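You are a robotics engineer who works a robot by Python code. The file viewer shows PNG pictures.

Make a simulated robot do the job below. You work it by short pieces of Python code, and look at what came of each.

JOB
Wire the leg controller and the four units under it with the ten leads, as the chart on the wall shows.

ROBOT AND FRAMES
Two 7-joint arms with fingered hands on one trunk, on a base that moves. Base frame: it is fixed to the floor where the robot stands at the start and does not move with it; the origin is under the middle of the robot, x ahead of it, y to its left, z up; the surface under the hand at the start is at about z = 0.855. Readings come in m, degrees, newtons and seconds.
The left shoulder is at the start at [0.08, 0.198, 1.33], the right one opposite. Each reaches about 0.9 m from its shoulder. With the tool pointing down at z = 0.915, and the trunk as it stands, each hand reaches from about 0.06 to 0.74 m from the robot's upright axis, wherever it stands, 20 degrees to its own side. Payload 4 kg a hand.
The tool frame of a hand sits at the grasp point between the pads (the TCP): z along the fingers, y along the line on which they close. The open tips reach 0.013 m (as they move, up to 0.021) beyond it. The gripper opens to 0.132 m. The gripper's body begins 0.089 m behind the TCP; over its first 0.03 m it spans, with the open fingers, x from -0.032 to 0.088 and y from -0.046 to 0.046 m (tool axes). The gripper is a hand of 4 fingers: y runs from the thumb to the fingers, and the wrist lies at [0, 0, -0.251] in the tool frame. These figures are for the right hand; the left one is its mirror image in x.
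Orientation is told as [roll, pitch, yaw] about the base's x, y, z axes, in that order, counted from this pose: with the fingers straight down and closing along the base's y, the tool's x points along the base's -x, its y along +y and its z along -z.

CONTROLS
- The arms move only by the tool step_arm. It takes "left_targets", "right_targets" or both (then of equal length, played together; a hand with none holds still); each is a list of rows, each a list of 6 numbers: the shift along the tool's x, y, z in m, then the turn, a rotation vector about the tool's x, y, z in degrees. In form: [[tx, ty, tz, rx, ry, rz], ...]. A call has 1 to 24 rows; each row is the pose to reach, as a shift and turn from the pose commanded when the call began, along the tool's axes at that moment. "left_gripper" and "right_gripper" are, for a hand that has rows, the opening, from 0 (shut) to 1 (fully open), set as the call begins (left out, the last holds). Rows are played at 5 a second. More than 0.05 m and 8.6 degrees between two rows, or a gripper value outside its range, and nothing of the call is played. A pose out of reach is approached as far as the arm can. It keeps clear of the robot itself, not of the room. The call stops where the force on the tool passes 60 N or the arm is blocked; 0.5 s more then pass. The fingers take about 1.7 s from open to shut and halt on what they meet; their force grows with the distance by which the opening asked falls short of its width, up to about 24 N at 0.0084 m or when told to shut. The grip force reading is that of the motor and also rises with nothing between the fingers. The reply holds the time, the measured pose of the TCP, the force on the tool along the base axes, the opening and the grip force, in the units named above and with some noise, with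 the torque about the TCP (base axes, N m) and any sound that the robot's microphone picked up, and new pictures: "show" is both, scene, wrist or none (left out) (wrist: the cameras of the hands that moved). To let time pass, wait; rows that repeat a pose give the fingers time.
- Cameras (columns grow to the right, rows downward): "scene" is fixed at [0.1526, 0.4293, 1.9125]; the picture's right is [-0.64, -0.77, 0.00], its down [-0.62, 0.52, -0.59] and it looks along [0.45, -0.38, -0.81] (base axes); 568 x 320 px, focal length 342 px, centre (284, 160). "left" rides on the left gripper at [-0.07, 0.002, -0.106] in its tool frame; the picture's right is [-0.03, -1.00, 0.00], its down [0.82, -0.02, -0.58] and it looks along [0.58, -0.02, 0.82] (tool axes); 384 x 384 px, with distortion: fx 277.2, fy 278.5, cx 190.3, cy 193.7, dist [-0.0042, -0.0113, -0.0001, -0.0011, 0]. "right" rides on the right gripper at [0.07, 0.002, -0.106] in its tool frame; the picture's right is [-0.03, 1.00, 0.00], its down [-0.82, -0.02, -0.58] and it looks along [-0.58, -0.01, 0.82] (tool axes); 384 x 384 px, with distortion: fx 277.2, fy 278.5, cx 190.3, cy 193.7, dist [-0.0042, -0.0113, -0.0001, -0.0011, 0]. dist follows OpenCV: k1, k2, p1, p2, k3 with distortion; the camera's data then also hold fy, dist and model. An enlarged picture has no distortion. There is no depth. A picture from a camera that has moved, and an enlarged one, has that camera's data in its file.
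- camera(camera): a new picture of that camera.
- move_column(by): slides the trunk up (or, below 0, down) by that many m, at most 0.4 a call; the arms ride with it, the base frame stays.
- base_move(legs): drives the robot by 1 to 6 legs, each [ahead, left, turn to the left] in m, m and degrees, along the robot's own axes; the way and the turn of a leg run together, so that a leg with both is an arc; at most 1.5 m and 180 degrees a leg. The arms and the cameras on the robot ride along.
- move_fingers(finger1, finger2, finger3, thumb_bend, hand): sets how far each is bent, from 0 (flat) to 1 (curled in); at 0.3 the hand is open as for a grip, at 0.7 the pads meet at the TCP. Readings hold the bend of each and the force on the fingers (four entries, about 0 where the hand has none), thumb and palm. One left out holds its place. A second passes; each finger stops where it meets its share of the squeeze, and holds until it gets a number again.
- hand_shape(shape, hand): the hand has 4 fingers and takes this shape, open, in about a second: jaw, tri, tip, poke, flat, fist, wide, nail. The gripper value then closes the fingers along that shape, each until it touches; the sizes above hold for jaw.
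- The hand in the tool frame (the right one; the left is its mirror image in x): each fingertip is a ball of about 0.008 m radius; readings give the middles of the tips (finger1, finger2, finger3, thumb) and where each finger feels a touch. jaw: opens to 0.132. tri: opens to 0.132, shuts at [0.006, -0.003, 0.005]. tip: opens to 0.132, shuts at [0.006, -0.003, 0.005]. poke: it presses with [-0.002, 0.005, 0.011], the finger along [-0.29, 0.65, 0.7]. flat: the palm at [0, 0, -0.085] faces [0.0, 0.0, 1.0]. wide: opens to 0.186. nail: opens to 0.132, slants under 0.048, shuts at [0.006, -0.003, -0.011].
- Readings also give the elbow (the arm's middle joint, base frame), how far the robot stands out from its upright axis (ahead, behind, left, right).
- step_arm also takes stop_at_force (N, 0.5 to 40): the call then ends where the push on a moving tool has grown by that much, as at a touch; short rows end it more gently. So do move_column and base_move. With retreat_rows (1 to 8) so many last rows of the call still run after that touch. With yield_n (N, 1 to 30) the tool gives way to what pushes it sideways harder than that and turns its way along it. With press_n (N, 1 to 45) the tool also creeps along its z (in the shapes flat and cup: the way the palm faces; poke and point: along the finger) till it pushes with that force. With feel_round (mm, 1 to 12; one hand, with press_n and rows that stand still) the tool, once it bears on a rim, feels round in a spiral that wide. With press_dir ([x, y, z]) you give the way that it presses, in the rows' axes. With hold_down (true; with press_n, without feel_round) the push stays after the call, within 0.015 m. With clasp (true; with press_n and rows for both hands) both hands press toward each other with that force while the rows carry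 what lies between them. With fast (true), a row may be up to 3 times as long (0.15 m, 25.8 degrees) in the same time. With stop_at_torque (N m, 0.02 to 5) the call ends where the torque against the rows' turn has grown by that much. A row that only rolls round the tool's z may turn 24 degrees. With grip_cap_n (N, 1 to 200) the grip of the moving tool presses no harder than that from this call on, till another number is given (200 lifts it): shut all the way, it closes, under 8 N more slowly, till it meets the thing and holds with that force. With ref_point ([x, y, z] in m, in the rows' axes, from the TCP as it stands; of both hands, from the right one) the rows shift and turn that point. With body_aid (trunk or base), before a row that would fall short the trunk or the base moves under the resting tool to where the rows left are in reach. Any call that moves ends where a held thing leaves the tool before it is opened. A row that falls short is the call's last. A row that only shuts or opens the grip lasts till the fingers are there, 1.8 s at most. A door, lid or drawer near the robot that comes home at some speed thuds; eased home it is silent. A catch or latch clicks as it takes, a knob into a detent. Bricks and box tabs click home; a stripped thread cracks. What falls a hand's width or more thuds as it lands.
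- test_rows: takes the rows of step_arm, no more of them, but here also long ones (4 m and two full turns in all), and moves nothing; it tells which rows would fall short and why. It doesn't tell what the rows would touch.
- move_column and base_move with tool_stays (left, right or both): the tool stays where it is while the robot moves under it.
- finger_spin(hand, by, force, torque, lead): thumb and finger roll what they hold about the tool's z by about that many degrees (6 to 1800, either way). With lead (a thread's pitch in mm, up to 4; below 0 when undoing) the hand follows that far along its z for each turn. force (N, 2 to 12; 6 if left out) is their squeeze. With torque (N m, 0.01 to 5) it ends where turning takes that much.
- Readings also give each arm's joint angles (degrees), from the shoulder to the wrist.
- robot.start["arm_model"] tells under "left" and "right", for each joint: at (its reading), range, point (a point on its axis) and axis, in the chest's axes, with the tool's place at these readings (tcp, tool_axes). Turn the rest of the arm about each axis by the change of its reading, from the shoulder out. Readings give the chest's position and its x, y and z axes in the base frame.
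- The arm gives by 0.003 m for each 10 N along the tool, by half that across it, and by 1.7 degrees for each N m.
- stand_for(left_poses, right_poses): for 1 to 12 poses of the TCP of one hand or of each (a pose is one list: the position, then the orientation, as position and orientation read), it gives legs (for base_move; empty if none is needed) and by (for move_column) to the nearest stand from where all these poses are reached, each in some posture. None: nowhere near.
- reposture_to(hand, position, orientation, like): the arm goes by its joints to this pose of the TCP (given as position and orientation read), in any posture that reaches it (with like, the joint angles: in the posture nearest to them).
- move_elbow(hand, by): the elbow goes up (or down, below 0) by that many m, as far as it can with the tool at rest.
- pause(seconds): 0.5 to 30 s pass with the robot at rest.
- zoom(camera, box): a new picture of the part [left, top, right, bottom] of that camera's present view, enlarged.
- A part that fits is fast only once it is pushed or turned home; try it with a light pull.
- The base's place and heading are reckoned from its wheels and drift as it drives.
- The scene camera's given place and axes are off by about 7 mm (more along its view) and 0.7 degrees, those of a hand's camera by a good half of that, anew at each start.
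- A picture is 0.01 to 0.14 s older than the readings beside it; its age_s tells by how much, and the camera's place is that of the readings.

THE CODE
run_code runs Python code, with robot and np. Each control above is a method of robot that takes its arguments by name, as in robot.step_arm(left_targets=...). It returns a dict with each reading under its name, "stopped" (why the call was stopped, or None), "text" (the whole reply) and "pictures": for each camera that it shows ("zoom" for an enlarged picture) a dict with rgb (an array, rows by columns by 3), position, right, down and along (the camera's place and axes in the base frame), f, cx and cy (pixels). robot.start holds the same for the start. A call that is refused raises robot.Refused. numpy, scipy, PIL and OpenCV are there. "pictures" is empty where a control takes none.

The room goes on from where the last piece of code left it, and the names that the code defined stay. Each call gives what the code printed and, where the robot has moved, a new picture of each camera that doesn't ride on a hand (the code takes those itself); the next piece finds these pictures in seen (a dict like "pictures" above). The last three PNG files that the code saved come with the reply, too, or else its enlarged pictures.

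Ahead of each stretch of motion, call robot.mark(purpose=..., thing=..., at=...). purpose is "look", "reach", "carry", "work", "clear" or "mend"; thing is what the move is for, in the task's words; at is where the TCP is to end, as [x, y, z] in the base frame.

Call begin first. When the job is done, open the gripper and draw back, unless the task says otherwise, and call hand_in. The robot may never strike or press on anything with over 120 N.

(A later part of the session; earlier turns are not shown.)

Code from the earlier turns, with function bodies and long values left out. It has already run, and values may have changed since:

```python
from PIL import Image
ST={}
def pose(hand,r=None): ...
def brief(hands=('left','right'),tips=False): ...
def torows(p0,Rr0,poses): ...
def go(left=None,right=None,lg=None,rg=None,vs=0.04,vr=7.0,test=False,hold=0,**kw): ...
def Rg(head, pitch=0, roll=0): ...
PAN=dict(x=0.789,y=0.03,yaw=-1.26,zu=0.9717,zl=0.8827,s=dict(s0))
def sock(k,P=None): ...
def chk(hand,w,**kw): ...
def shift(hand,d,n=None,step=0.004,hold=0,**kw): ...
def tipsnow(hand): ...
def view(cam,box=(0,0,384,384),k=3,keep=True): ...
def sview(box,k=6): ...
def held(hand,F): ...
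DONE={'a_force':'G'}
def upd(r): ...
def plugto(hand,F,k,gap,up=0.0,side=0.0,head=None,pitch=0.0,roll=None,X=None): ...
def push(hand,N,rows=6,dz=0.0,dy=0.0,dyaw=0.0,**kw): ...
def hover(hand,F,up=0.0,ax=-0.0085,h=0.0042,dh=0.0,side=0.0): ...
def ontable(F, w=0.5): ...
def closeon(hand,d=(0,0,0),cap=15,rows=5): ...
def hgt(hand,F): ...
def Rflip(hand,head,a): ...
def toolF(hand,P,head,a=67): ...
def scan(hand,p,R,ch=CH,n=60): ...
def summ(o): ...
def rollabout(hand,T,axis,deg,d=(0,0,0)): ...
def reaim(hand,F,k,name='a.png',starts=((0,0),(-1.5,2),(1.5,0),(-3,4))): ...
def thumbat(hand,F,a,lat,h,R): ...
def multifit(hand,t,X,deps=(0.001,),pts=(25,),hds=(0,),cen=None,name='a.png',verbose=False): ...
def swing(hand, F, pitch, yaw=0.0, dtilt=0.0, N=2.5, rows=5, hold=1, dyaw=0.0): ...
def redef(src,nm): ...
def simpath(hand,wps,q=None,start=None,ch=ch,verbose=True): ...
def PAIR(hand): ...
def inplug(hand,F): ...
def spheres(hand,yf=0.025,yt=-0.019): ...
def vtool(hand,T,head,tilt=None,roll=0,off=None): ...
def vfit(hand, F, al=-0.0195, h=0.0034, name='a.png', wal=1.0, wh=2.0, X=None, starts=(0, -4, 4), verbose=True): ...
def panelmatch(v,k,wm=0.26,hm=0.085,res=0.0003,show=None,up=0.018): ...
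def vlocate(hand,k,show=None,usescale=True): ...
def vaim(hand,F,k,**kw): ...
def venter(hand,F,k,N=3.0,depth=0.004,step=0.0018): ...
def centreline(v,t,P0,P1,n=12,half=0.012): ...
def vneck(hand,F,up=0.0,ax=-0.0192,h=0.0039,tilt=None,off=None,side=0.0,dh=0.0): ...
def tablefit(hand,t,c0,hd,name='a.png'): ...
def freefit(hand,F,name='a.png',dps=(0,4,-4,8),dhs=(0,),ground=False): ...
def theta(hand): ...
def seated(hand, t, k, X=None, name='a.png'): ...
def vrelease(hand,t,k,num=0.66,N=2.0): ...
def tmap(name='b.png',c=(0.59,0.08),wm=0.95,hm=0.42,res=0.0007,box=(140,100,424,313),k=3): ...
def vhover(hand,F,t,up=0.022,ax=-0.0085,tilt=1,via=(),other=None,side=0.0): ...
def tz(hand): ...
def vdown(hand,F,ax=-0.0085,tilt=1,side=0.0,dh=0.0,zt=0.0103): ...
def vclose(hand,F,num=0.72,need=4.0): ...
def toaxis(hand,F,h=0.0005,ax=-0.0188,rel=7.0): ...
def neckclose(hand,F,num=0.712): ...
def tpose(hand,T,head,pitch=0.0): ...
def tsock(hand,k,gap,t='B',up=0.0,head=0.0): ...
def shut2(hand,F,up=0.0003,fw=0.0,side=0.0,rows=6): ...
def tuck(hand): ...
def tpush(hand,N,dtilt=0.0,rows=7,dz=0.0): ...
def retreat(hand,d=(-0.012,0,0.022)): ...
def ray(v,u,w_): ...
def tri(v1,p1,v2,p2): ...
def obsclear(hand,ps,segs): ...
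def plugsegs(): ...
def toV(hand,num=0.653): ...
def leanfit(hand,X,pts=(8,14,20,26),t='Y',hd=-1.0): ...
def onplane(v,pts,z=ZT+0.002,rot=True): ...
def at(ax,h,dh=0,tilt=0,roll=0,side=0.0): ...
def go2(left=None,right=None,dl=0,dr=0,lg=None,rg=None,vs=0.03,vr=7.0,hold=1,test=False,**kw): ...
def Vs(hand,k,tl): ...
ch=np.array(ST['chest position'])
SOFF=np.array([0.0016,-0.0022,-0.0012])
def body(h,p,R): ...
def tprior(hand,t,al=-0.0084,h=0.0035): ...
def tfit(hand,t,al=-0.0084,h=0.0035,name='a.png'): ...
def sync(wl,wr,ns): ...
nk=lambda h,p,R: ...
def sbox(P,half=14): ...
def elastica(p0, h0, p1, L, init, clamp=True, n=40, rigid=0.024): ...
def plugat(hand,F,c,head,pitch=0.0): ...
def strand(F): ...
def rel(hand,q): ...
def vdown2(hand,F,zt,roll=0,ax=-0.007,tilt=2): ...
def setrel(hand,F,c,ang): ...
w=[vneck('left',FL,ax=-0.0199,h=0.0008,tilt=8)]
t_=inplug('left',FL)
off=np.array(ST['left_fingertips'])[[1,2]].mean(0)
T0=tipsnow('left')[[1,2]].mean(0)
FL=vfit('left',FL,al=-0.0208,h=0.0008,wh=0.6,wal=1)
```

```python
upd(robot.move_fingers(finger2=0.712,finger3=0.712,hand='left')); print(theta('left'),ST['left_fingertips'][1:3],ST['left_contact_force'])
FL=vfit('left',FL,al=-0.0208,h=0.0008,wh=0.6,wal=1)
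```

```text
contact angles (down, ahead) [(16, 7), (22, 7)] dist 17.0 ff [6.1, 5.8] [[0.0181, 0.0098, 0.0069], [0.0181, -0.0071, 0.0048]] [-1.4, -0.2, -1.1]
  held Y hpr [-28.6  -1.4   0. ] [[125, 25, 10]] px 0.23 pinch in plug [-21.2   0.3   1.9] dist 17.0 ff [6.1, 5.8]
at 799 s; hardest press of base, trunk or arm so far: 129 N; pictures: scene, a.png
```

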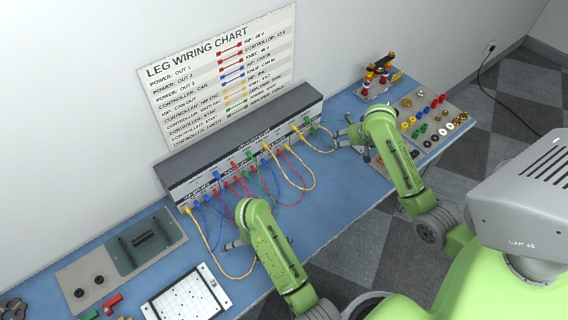

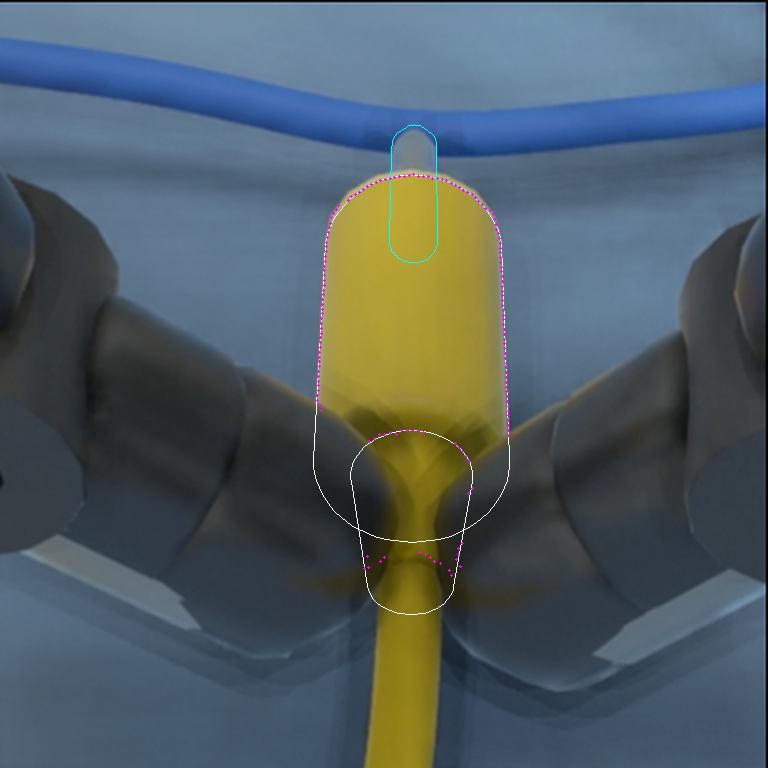

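```python
def snap(): return robot.zoom(camera='left',box=[160,180,224,250])['pictures']['zoom']['rgb'].astype(float)
a=snap(); an=[]
for i in range(3):
    upd(robot.pause(seconds=0.5)); print(theta('left'))
b=snap(); print('diff',np.abs(a-b).mean())
FL=vfit('left',FL,al=-0.0208,h=0.0008,wh=0.6,wal=1)
ya=(a[...,0]-a[...,2]>50).astype(np.float32); yb=(b[...,0]-b[...,2]>50).astype(np.float32)
print('centroid shift px',(np.array(np.nonzero(yb)).mean(1)-np.array(np.nonzero(ya)).mean(1)).round(2),ya.sum(),yb.sum(),a.shape)
Image.fromarray(np.hstack([a,b]).astype(np.uint8)).rotate(180).save('b.png')
```

```text
contact angles (down, ahead) [(18, 10), (22, 9)] dist 17.0 ff [6.1, 5.8]
contact angles (down, ahead) [(12, 20), (29, 5)] dist 17.0 ff [6.0, 6.0]
contact angles (down, ahead) [(13, 17), (21, 5)] dist 17.0 ff [6.2, 5.9]
diff 3.0256438078703702
  held Y hpr [-28.4  -1.3   0. ] [[125, 21, 15]] px 0.26 pinch in plug [-21.3   0.3   2. ] dist 17.0 ff [6.2, 5.9]
centroid shift px [0.45 0.09] 28155.0 27837.0 (384, 384, 3)
at 800 s; hardest press of base, trunk or arm so far: 129 N; pictures: scene, a.png, b.png
```

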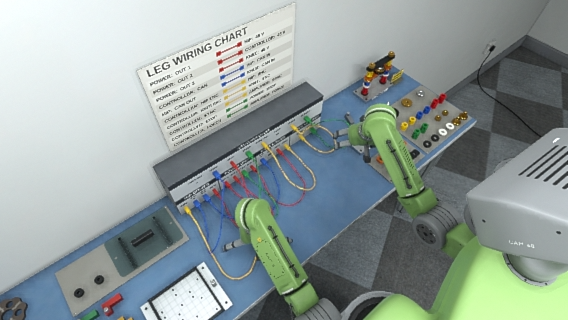

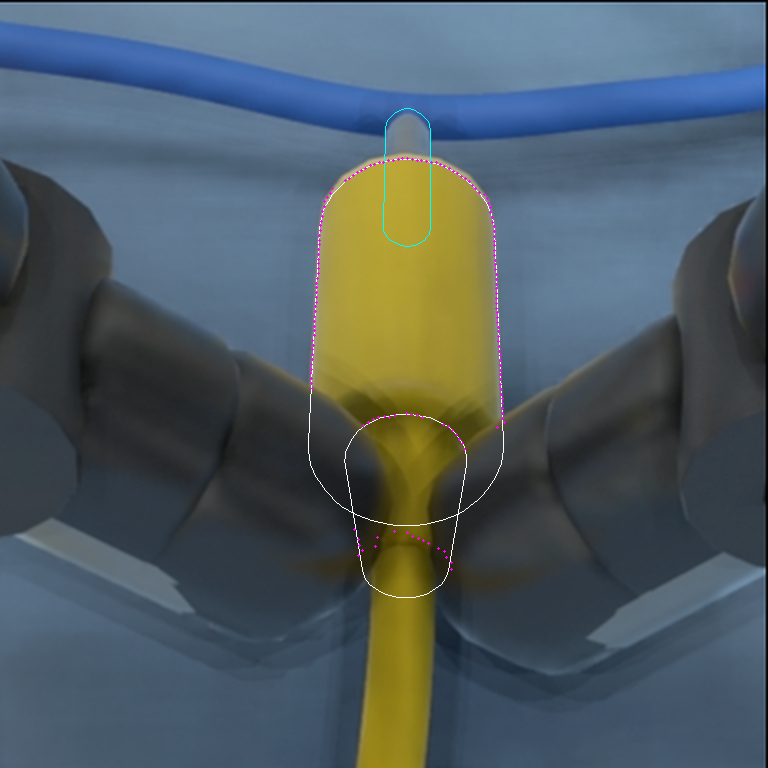

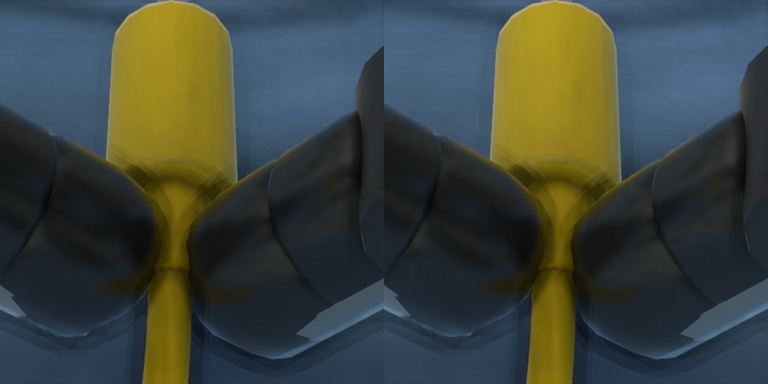

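```python
robot.mark(purpose='mend',thing='yellow plug, level grip on its neck',at=list(ST['left_position']))
w=[plugat('left',FL,[0.5682,0.1887,0.8635],-30,None),plugat('left',FL,[0.5682,0.1887,0.8606],-30,None)]
go(left=w,vs=0.005,hold=1); print(tz('left'),ST['left_contact_force'])
FL=held('left',FL)
upd(robot.move_fingers(finger2=0.668,finger3=0.668,hand='left')); print(ST['left_fingertips'][1:3],ST.get('left_touch'),tz('left'))
FL=freefit('left',FL,dps=(0,3,-3),dhs=(0,-4))
```

```text
[12.8 14.8] [-0.1, 0.1, 0.0]
[[0.0185, 0.0146, 0.0054], [0.0182, -0.0145, 0.0051]] None [14.4 14.6]
Y [0.5667 0.1882 0.8606] hp [-29.3   0.1] [[168, 55, 12]] px 0.25 tips [[-20.0, -14.1, 3.8], [-18.9, 15.0, 4.0]] front edge 4.2 neck 10.6 mm over table
at 802 s; hardest press of base, trunk or arm so far: 129 N; pictures: scene, a.png
```

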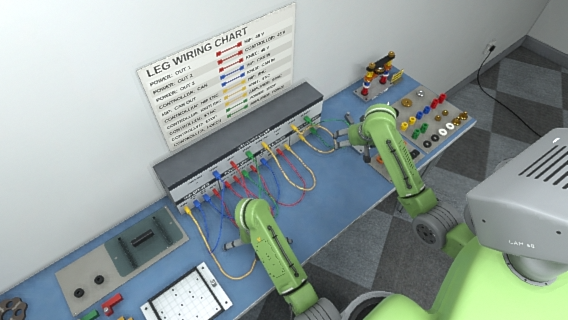

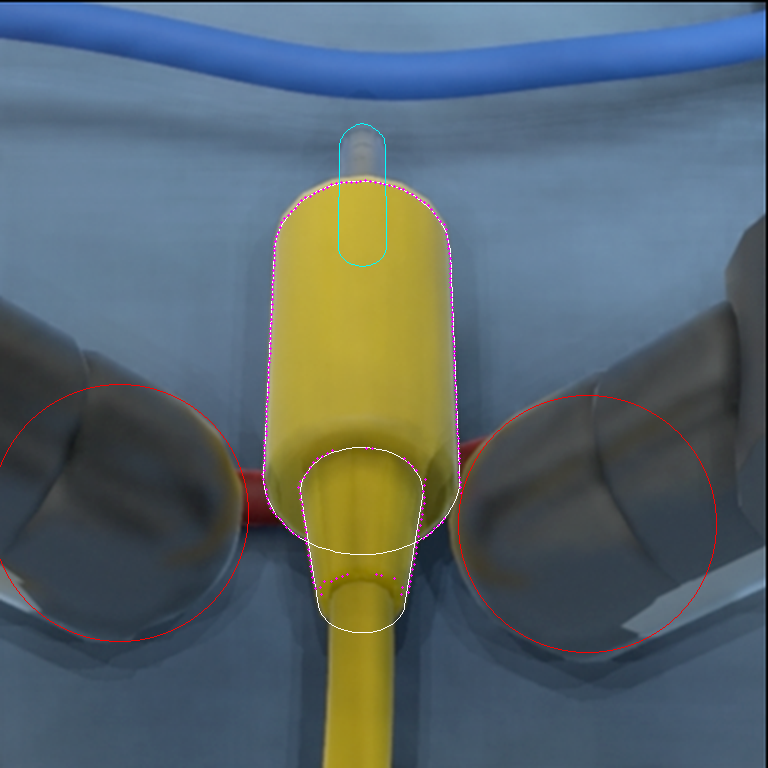

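```python
w=[vneck('left',FL,ax=-0.0197,h=0.0018,tilt=8),vneck('left',FL,ax=-0.0197,h=0.0005,tilt=8)]
upd(robot.step_arm(left_targets=torows(*pose('left'),w+[w[-1]]))); print(tz('left'),ST['left_contact_force'],ST.get('left_touch'),ST['left_fingertips'][1:3],ST['left_orientation'])
FL=freefit('left',FL,dps=(0,-3,3))
```

```text
[12.4 12.3] [0.0, -0.1, 0.1] None [[0.018, 0.0152, 0.0048], [0.0182, -0.0145, 0.0051]] [-0.3, 7.9, 150.3]
Y [0.5665 0.1895 0.861 ] hp [-29.4   0.3] [[174, 56, 13]] px 0.28 tips [[-20.4, -15.4, 1.5], [-20.0, 14.3, 1.4]] front edge 4.6 neck 10.9 mm over table
at 803 s; hardest press of base, trunk or arm so far: 129 N; pictures: scene, a.png
```

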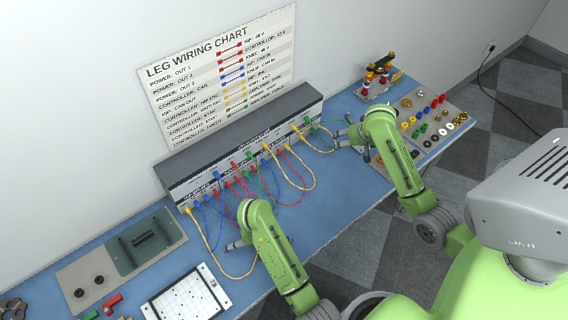

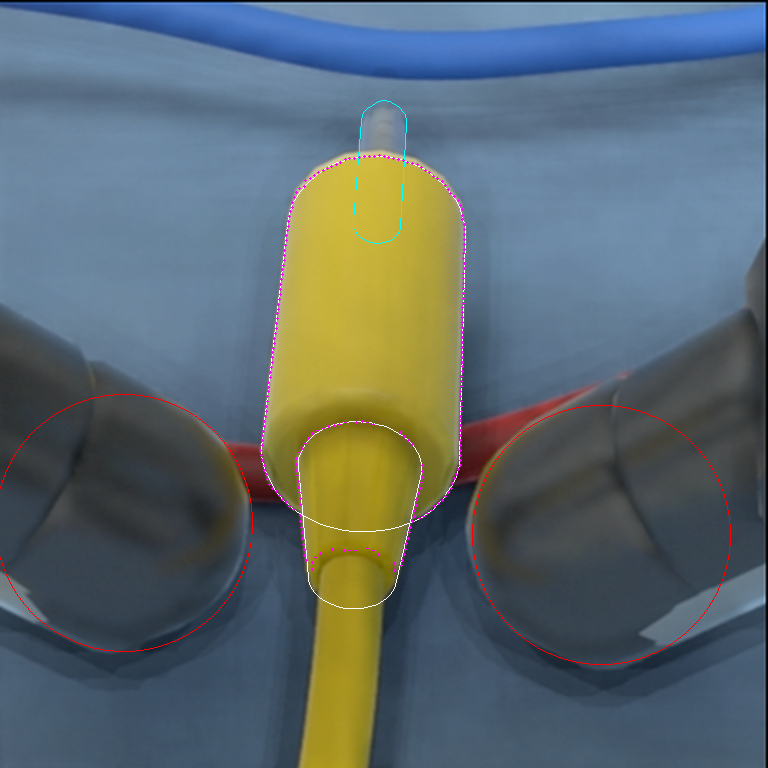

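```python
shift('left',[0,0,-0.0008],n=1,hold=1); print(tz('left'),ST['left_contact_force'],ST.get('left_touch'))
FL=freefit('left',FL,dps=(0,-3,3),name='b.png'); t_=inplug('left',FL)
if not ST.get('left_touch') and t_[:,2].mean()<1.3: FL=neckclose('left',FL)
```

```text
[11.1 11. ] [-1.0, -0.2, 0.2] None
Y [0.5669 0.1904 0.8604] hp [-29.3   0.1] [[174, 57, 18]] px 0.26 tips [[-20.5, -14.9, 0.8], [-20.1, 14.8, 0.6]] front edge 4.0 neck 10.4 mm over table
contact angles (down, ahead) [(14, 6), (7, 9)] dist 18.1 ff [5.9, 6.0] [[0.0178, 0.0092, 0.0055], [0.0183, -0.0089, 0.0064]] [-0.2, -0.5, 0.3]
  held Y hpr [-29.7   4.1   0. ] [[136, 23, 12]] px 0.22 pinch in plug [-21.9   0.3   2.3] dist 18.1 ff [5.9, 6.0]
at 804 s; hardest press of base, trunk or arm so far: 129 N; pictures: scene, b.png, a.png
```

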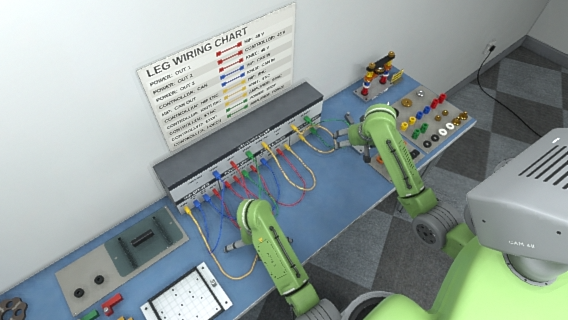

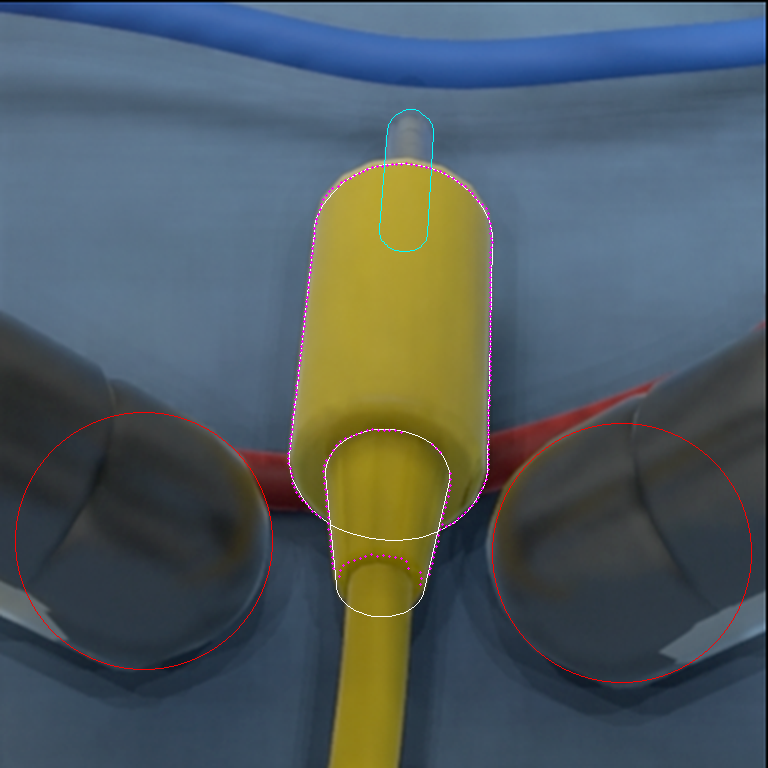

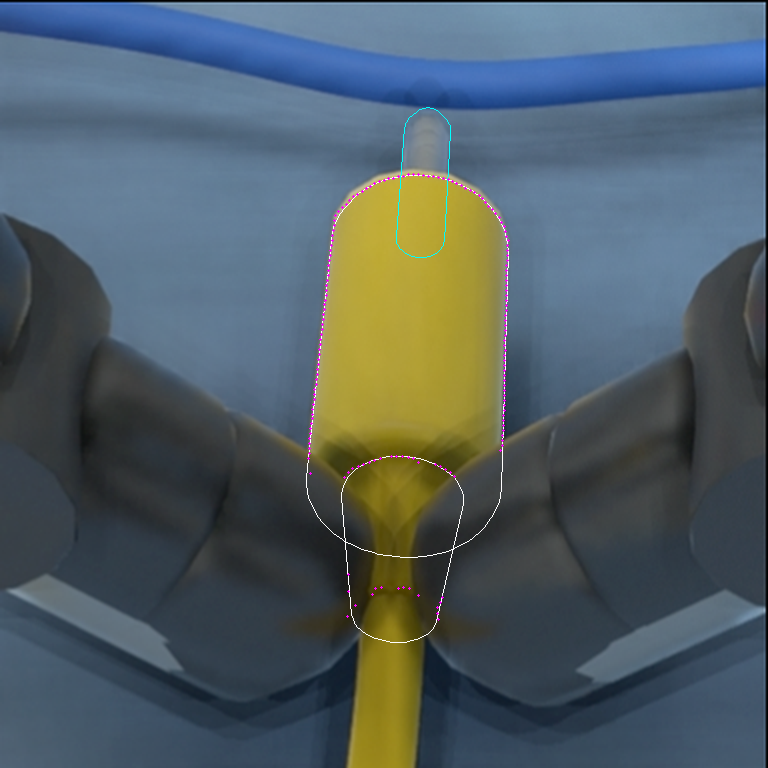

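```python
off=np.array(ST['left_fingertips'])[[1,2]].mean(0); T0=tipsnow('left')[[1,2]].mean(0)
w=[vtool('left',T0+[-0.008,0.006,0.025],-29,8,off=off),vtool('left',[0.552,0.225,0.945],-24,8,off=off),vtool('left',[0.60,0.255,0.978],-12,8,off=off),vtool('left',[0.66,0.264,0.98],-3,8,off=off),vtool('left',sock('c_hipenc')+SOFF+[-0.078,0,0.003],0,8,off=off)]
r=go(left=w,test=True)
robot.mark(purpose='carry',thing='yellow plug to CONTROLLER HIP ENC',at=w[-1][0].tolist())
go(left=w,vs=0.018,vr=5,hold=1); brief(('left',),tips=True); print(theta('left'))
NK=dict(al=-0.0213,h=0.0016,wh=1.2,wal=2)
FL=vaim('left',FL,'c_hipenc',**NK)
v=view('left',(0,0,384,384),k=3,keep=False); Image.fromarray(v['rgb']).rotate(180).save('b.png')
```

```text
7 rows: every row is in reach
left fingertips at the last pose, as now bent (base frame): [[0.661, 0.162, 0.984], [0.699, 0.255, 0.972], [0.699, 0.273, 0.971], [0.66, 0.365, 0.985]]
t 808.1 stopped: None
  left [0.681  0.2651 0.9759] [0.5, 8.0, 180.0] F [0.1, 0.2, -1.0] open 0.1876 grip 6.6 ff [0.0, 6.3, 6.1, 0.1, 0.0, 0.0] q [   0.   23.   56.   33.   49. -132.  -41.]
    tips [[-0.0176, 0.1024, -0.0122], [0.0178, 0.0092, 0.0055], [0.0183, -0.008, 0.0061], [-0.0189, -0.1015, -0.0142]] [0.02, 0.69, 0.7, 0.0]
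   ["left joints allow a turn about the tool's z of: [140.0, -220.0]", 'hardest press of base, trunk or arm so far: 129 N', 'stops so far: 3']
contact angles (down, ahead) [(-2, 9), (15, 11)] dist 17.2 ff [6.3, 6.1]
  c_hipenc match [ 2.39 -0.37] scale -1.10% roll -0.22 cc 0.93 area 58 | seen ([2.35, -0.66], np.float64(4.9), np.float64(4.6)) -> off map (x,y,z) [ 1.93 -2.28 -0.43]
  held Y hpr [0.4 1.3 0. ] [[123, 24, 15]] px 0.16 pinch in plug [-21.3   0.1   1.7] dist 17.2 ff [6.3, 6.1]
  tip rel (in,left,up) [-29.82  -0.6    2.17]
at 808 s; hardest press of base, trunk or arm so far: 129 N; pictures: scene, a.png, b.png
```

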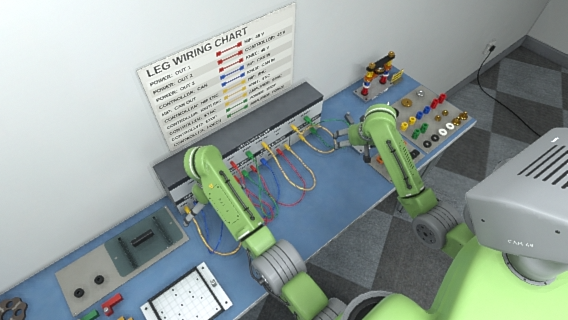

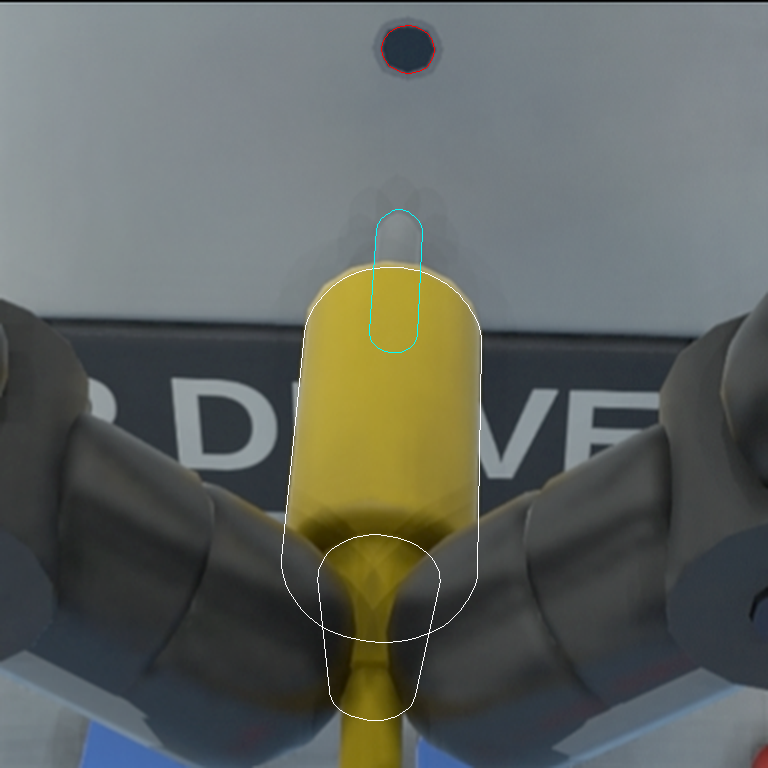

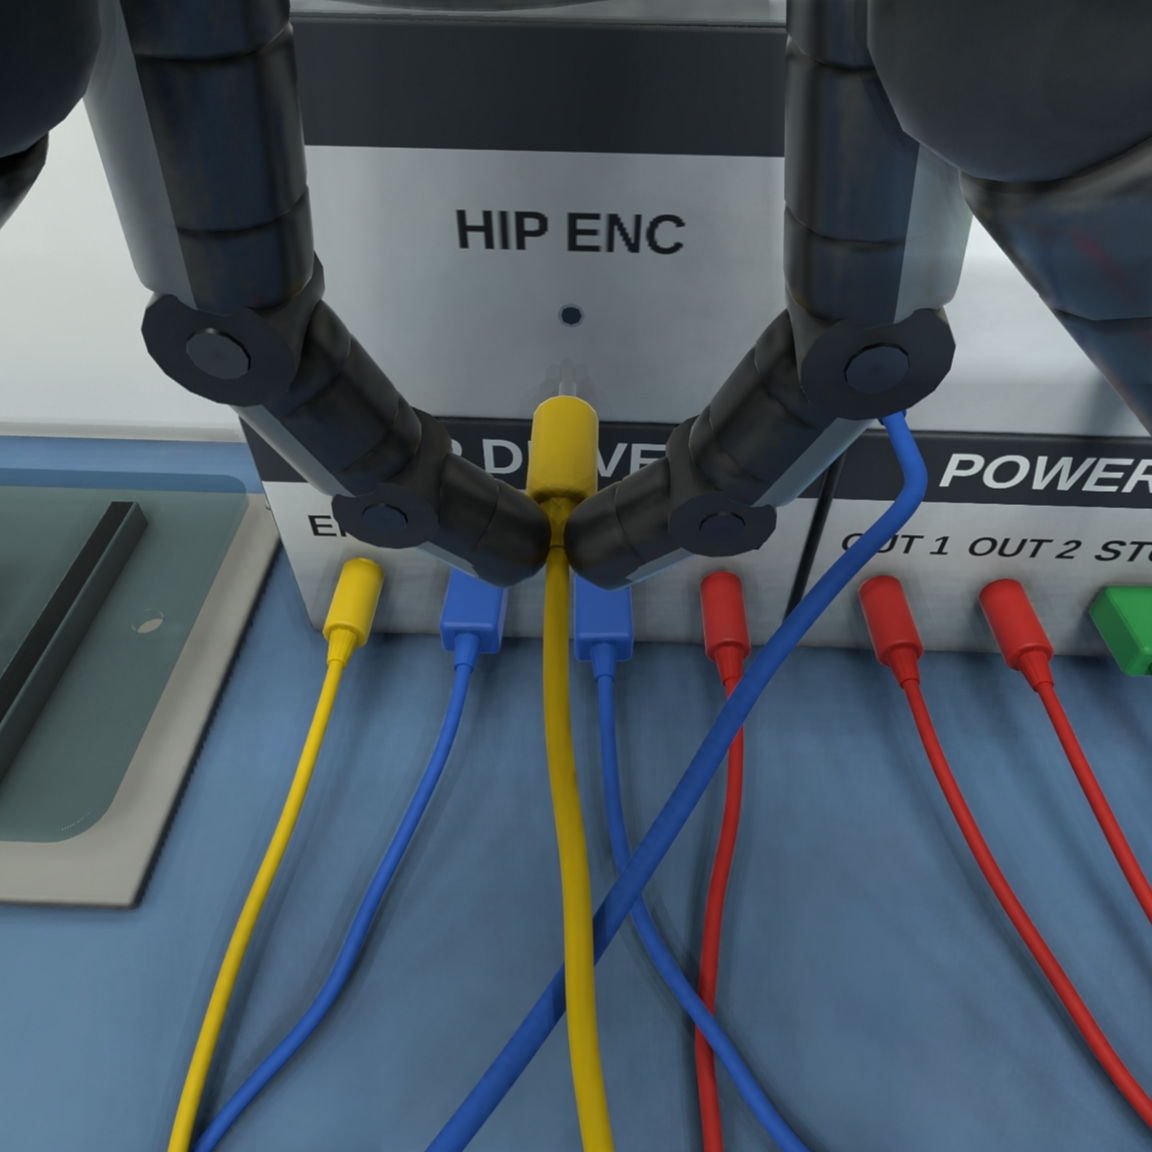

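```python
w=[plugto('left',FL,'c_hipenc',0.003,X=FL['X'],pitch=0.3,up=0.0003)]
go(left=w,vs=0.012,hold=1); print(theta('left'))
FL=vaim('left',FL,'c_hipenc',**NK)
```

```text
contact angles (down, ahead) [(7, 15), (16, 11)] dist 17.2 ff [6.3, 6.0]
  c_hipenc match [2.31 0.52] scale -1.63% roll -0.13 cc 0.94 area 47 | seen ([2.26, 0.47], np.float64(4.9), np.float64(5.1)) -> off map (x,y,z) [ 2.4  -2.18 -2.09]
  held Y hpr [-0.1 -0.2  0. ] [[131, 21, 14]] px 0.33 pinch in plug [-21.9   0.1   2.3] dist 17.2 ff [6.3, 6.0]
  tip rel (in,left,up) [-1.89 -0.13 -1.26]
at 809 s; hardest press of base, trunk or arm so far: 129 N; pictures: scene, a.png
```

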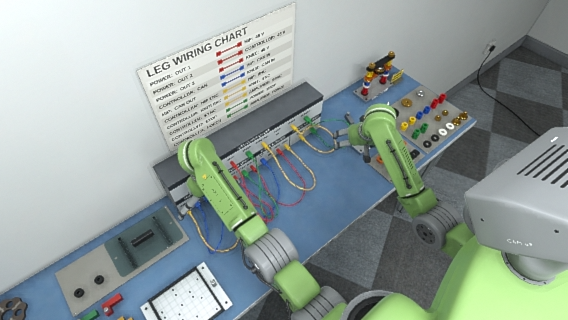

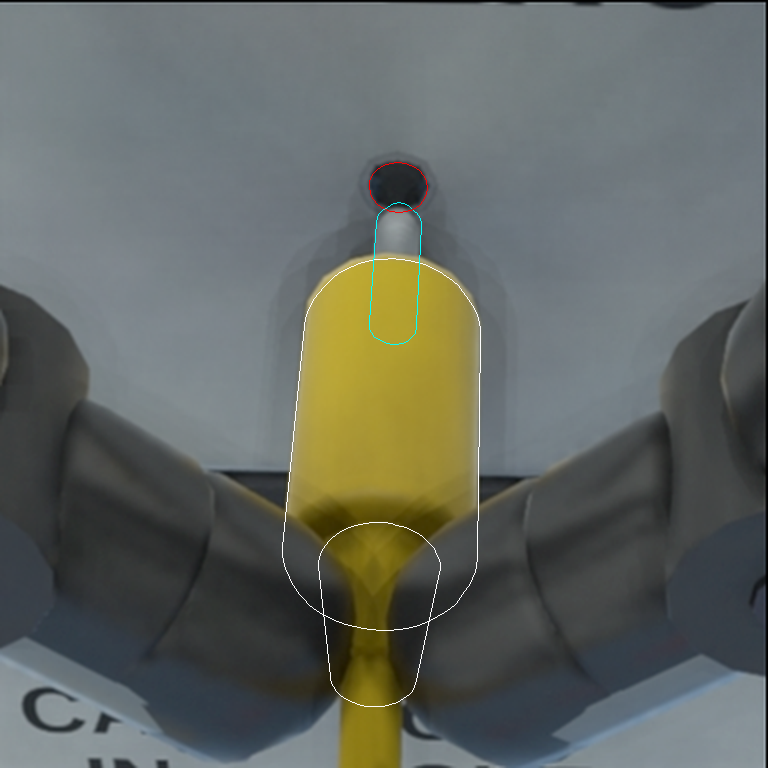

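```python
p,R=pose('left'); Gn=Rg(PAN['yaw'])
rows=[np.r_[R.T@Gn@q,0,0,0].tolist() for q in ([0.0004,0.0001,0.0013],[0.0008,0.0001,0.0013])]
upd(robot.step_arm(left_targets=rows)); print(((pose('left')[0]-p)*1000).round(1),ST['left_contact_force'])
FL=vaim('left',FL,'c_hipenc',**NK)
```

```text
[0.3 0.4 2. ] [-0.6, -0.7, -0.3]
  c_hipenc match [ 2.73 -0.4 ] scale -1.59% roll -0.25 cc 0.92 area 48 -> off map (x,y,z) [ 2.34 -2.54 -0.85]
  held Y hpr [-0.3  0.2  0. ] [[131, 23, 13]] px 0.30 pinch in plug [-22.1   0.    2.4] dist 17.2 ff [6.2, 6.0]
  tip rel (in,left,up) [-1.29  0.48 -0.33]
at 810 s; hardest press of base, trunk or arm so far: 129 N; pictures: scene, a.png
```

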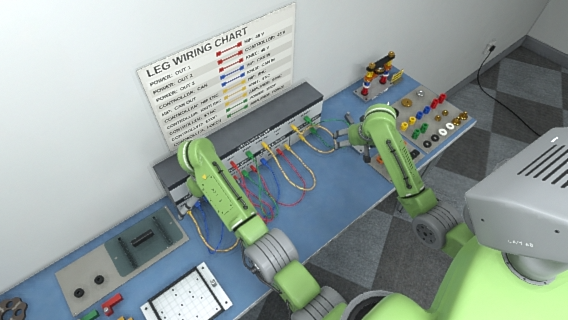

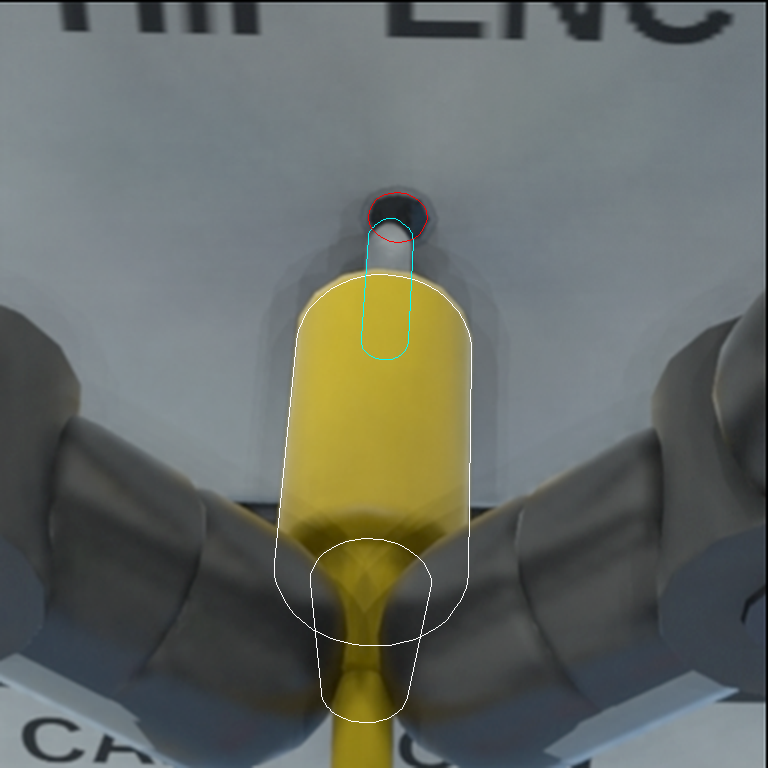

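```python
FL['e']=np.array([-0.0015,0.0004,-0.0002])
FL=venter('left',FL,'c_hipenc',N=4,depth=0.0075,**NK)
```

```text
enter: moved [ 6.6 -0.5 -0.4] F [2.5, 0.0, 0.4] ff [0.0, 6.1, 5.9, 0.0, 0.1, 0.0] [] stopped in row 5 ( of 5 [None, [0.0193, 0.0028, 0.0065], [0.0187, -0.0036, 0.0069], None]
   contact angles (down, ahead) [(9, 13), (10, 5)] dist 17.2 ff [6.1, 5.9]
  c_hipenc match [2.33 0.16] scale -1.28% roll -0.19 cc 0.94 area 45 -> off map (x,y,z) [ 1.79 -2.14 -1.09]
  held Y hpr [0.1 3.3 0. ] [[135, 25, 9]] px 0.21 pinch in plug [-23.1   0.1   3.4] dist 17.2 ff [6.1, 5.9]
  tip rel (in,left,up) [ 6.98 -0.06  1.31]
at 811 s; hardest press of base, trunk or arm so far: 129 N; pictures: scene, a.png
```

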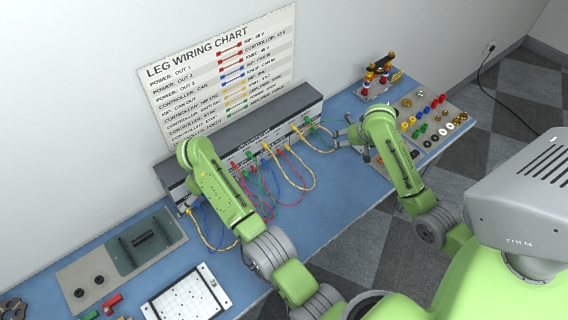

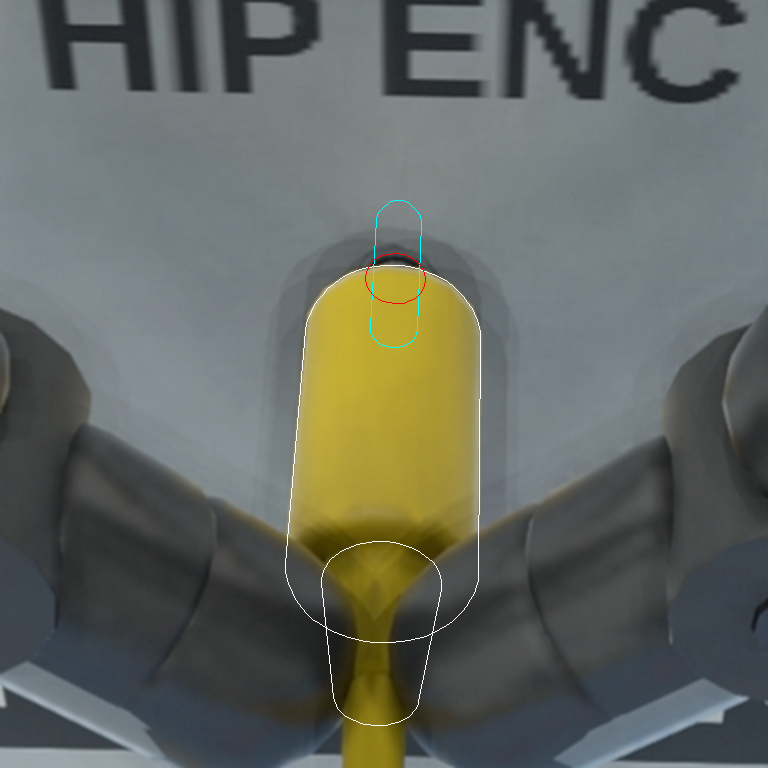

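```python
ok=push('left',12,rows=9,dz=0.0006); print(theta('left'))
FL=vaim('left',FL,'c_hipenc',**NK)
```

```text
push: moved [5.3 0.4 0.4] F [-9.4, -0.3, -0.1] mean [-7.27, -0.04, -0.18] ff [0.0, 7.6, 7.4, 0.1, 0.0, 0.0] [] None [None, [0.0191, 0.0044, 0.0057], [0.0194, -0.0029, 0.0071], None]
  tips to panel mm [73.9 35.6 34.9 73.3] [[-0.0176, 0.1024, -0.0122], [0.0178, 0.0092, 0.0055], [0.0183, -0.008, 0.0061], [-0.0189, -0.1015, -0.0142]]
contact angles (down, ahead) [(2, 15), (11, 12)] dist 17.2 ff [7.6, 7.4]
  c_hipenc match [ 1.97 -0.28] scale -1.94% roll -0.04 cc 0.94 area 42 -> off map (x,y,z) [ 2.64 -1.73 -1.33]
  held Y hpr [0.1 0.4 0. ] [[127, 15, 15]] px 0.18 pinch in plug [-20.9   0.1   2.4] dist 17.2 ff [7.6, 7.4]
  tip rel (in,left,up) [ 9.13 -0.05  0.43]
at 813 s; hardest press of base, trunk or arm so far: 129 N; pictures: scene, a.png
```

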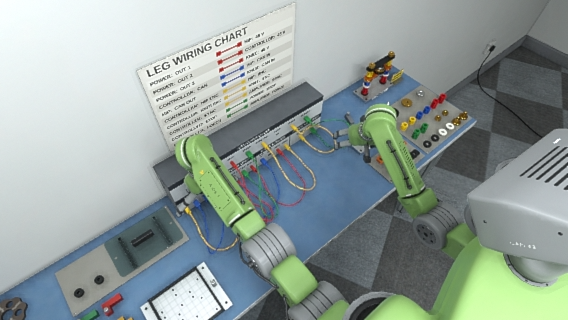

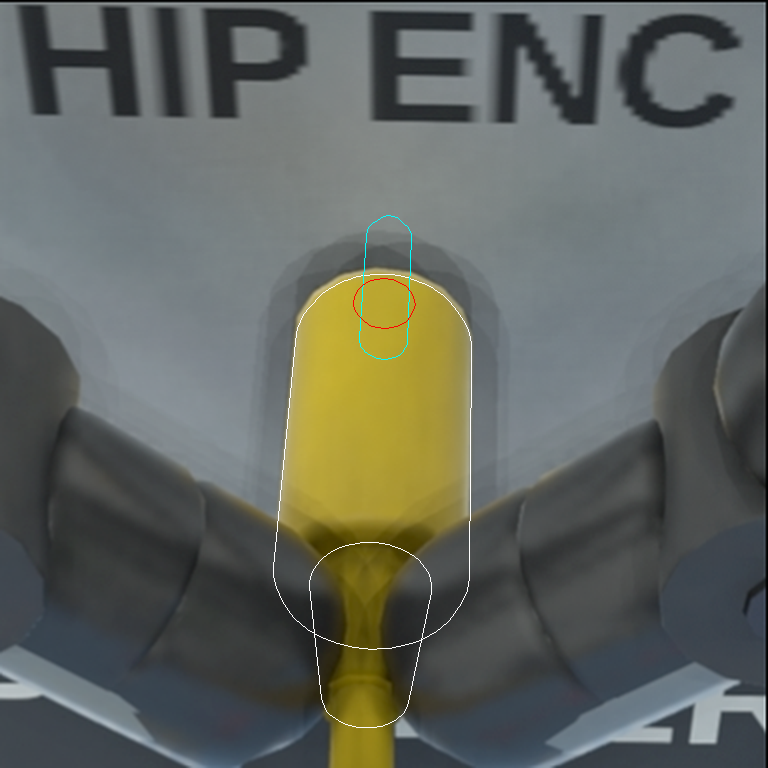

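```python
ok=push('left',17,rows=9,dz=0.0); print(theta('left'))
FL=vaim('left',FL,'c_hipenc',**NK)
```

```text
push: moved [5.  0.3 0.1] F [-11.6, -0.2, 0.5] mean [-10.7, -0.06, 0.62] ff [0.0, 7.9, 7.1, 0.0, 0.1, 0.0] ['heard: snap'] None [None, [0.0211, 0.0036, 0.0049], [0.021, -0.0052, 0.0058], None]
  tips to panel mm [68.9 30.4 30.1 67.9] [[-0.0176, 0.1024, -0.0122], [0.018, 0.0093, 0.0041], [0.0179, -0.0082, 0.0056], [-0.0189, -0.1015, -0.0142]]
contact angles (down, ahead) [(8, 29), (4, 46)] dist 17.6 ff [7.9, 7.1]
  c_hipenc match [1.63 0.55] scale -1.19% roll -0.14 cc 0.95 area 39 -> off map (x,y,z) [ 1.53 -1.43 -1.39]
  held Y hpr [-0.  -6.1  0. ] [[128, 7, 5]] px 0.35 pinch in plug [-21.1  -0.2   0.1] dist 17.6 ff [7.9, 7.1]
  tip rel (in,left,up) [15.04  0.14 -2.57]
at 816 s; hardest press of base, trunk or arm so far: 129 N; pictures: scene, a.png
```

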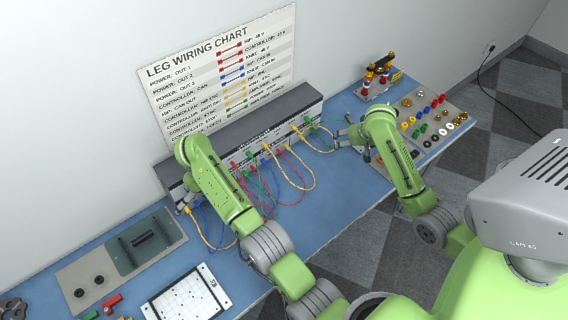

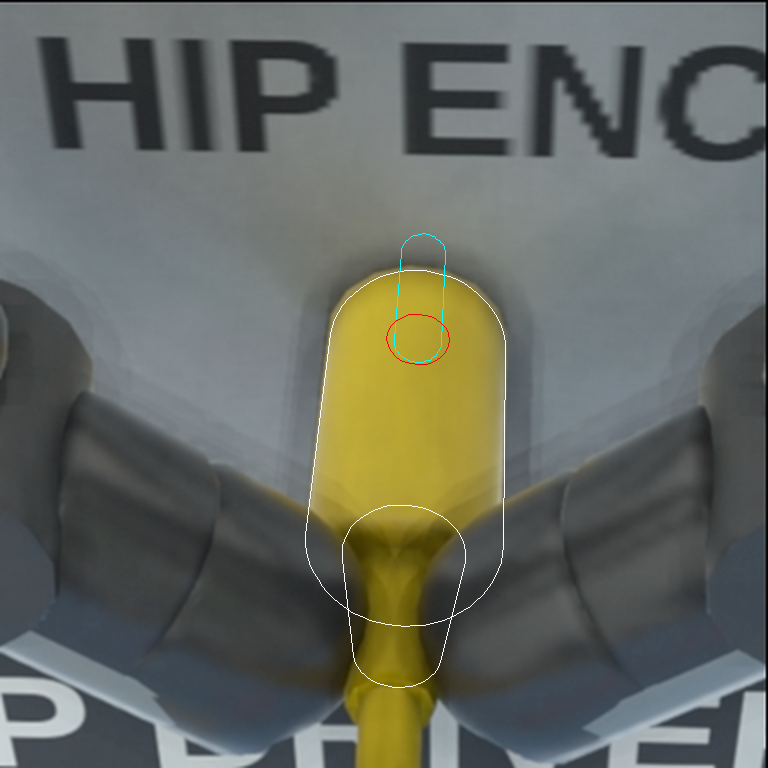

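```python
r_=vrelease('left','Y','c_hipenc',num=0.655)
p,R=pose('left')
wl=[(p+[-0.010,0,0.03],R),(p+[-0.06,0.02,0.07],R),vtool('left',[0.60,0.42,1.06],10,22)]
q=np.array(ST['left_joint angles']); cur=pose('left')
for i,x in enumerate(wl):
    q=simpath('left',[(str(i),x)],q=q,start=cur,ch=ch,verbose=False); cur=x; print(q.round(),rel('left',q)[1:])
chk('left',wl); r=go(left=wl,test=True)
```

```text
pull: moved mm [-0.8 -0.8  1.9] F [4.5, -0.5, -0.8] mean [0.18, 0.15, -0.14] [] None
[[0.018, 0.0174, 0.0046], [0.0185, -0.0177, 0.0047]] [0.2, 0.2, 0.1] None
  c_hipenc match [2.46 0.53] scale -1.00% roll -0.18 cc 0.95 area 47 -> off map (x,y,z) [ 1.32 -2.27 -1.19]
  c_hipenc: in by 14.4 of 14.0 mm [[173, 39, 17]] px 0.40
[  -0.   38.   48.   25.   48. -131.  -43.] [array([ 0.182,  0.198, -0.131]), array([ 0.352,  0.198, -0.106])]
[   2.   25.   69.   23.   57. -144.  -36.] [array([ 0.149,  0.201, -0.151]), array([ 0.313,  0.207, -0.102])]
[  19.   -8.   86.   53.   58. -140.  -44.] [array([ 0.055,  0.191, -0.166]), array([ 0.217,  0.247, -0.166])]
left clearance mm {'panel': (27.4, 'f3_0')}
7 rows: every row is in reach
left fingertips at the last pose, as now bent (base frame): [[0.579, 0.313, 1.062], [0.603, 0.403, 1.06], [0.597, 0.437, 1.06], [0.542, 0.512, 1.064]]
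at 819 s; hardest press of base, trunk or arm so far: 129 N; pictures: scene, a.png
```

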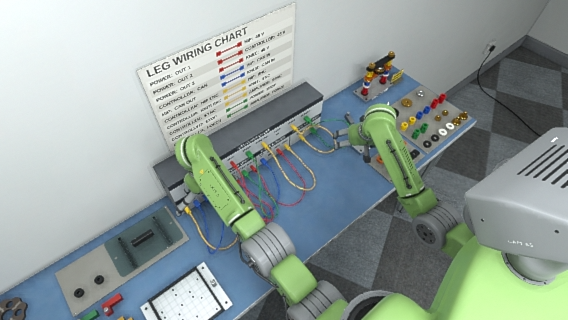

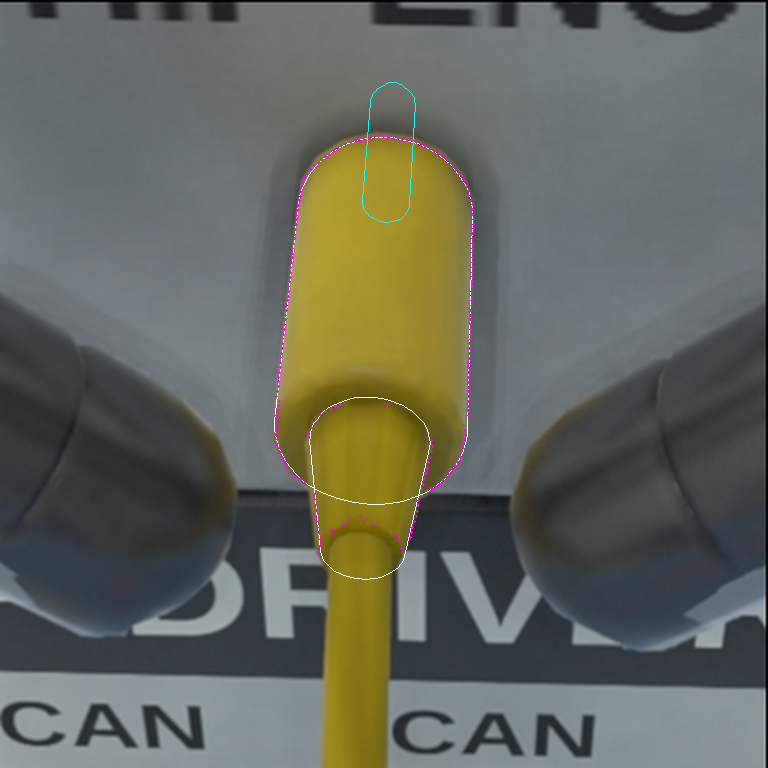

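```python
DONE['c_hipenc']='Y'
fin=vtool('left',[0.60,0.47,1.06],12,18)
q=simpath('left',[('a',wl[0]),('b',wl[1]),('c',fin)],ch=ch); print(rel('left',q)[1:]); r=go(left=wl[:2]+[fin],test=True)
robot.mark(purpose='clear',thing='both hands clear of the leads',at=fin[0].tolist())
go(left=wl[:2],vs=0.022,vr=5)
go(left=[fin],lg=1.0,vs=0.022,vr=5,hold=1)
brief(('left','right'),tips=True); print(rel('left',ST['left_joint angles'])[1:],len(DONE))
s=sview((130,0,424,313),k=6); Image.fromarray(s['rgb']).save('full.png'); print(s['rgb'].shape)
im=Image.fromarray(s['rgb']); im.crop((0,0,1150,950)).save('a.png'); im.crop((100,600,1400,1700)).save('b.png')
```

```text
a          [  -0.   38.   48.   25.   48. -131.  -43.] err 0.0 maxstep 3 elbow [0.38 0.27 1.18]
  b          [   2.   25.   69.   23.   57. -144.  -36.] err 0.0 maxstep 6 elbow [0.34 0.28 1.18]
  c          [  25.    1.   83.   43.   60. -143.  -45.] err 0.0 maxstep 4 elbow [0.27 0.34 1.14]
[array([ 0.081,  0.2  , -0.168]), array([ 0.236,  0.271, -0.146])]
8 rows: every row is in reach
left fingertips at the last pose, as now bent (base frame): [[0.583, 0.362, 1.065], [0.604, 0.454, 1.06], [0.596, 0.487, 1.06], [0.539, 0.56, 1.067]]
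t 822.7 stopped: None
  left [0.5814 0.4653 1.0591] [0.0, 17.8, -168.0] F [0.0, 1.2, -0.1] open 0.1843 grip 0.1 ff [0.0, 0.1, 0.0, 0.0, 0.0, 0.0] q [  25.    0.   85.   44.   61. -143.  -44.]
    tips [[-0.0185, 0.1029, -0.0132], [0.0183, 0.1005, -0.0129], [0.0182, -0.1016, -0.0133], [-0.019, -0.1003, -0.0145]] [0.01, 0.03, 0.02, 0.0]
  right [ 0.5556 -0.2158  1.0245] [1.1, -27.6, -34.8] F [-0.1, -0.3, -0.5] open 0.1044 grip 0.0 ff [0.0, 0.0, 0.1, 0.0, 0.1, 0.1] q [   4.  -31.   92.   66.   32. -127.  -20.]
    tips [[0.0178, 0.0611, 0.0056], [-0.0181, 0.0597, 0.0047], [-0.0177, -0.0611, 0.0051], [0.0181, -0.0599, 0.0053]] [0.38, 0.38, 0.38, 0.39]
   ["left joints allow a turn about the tool's z of: [140.0, -220.0]", 'hardest press of base, trunk or arm so far: 129 N', 'stops so far: 3']
[array([ 0.077,  0.198, -0.168]), array([ 0.232,  0.27 , -0.147])] 20
(1920, 2272, 3)
at 823 s; hardest press of base, trunk or arm so far: 129 N; pictures: scene, a.png, b.png
```

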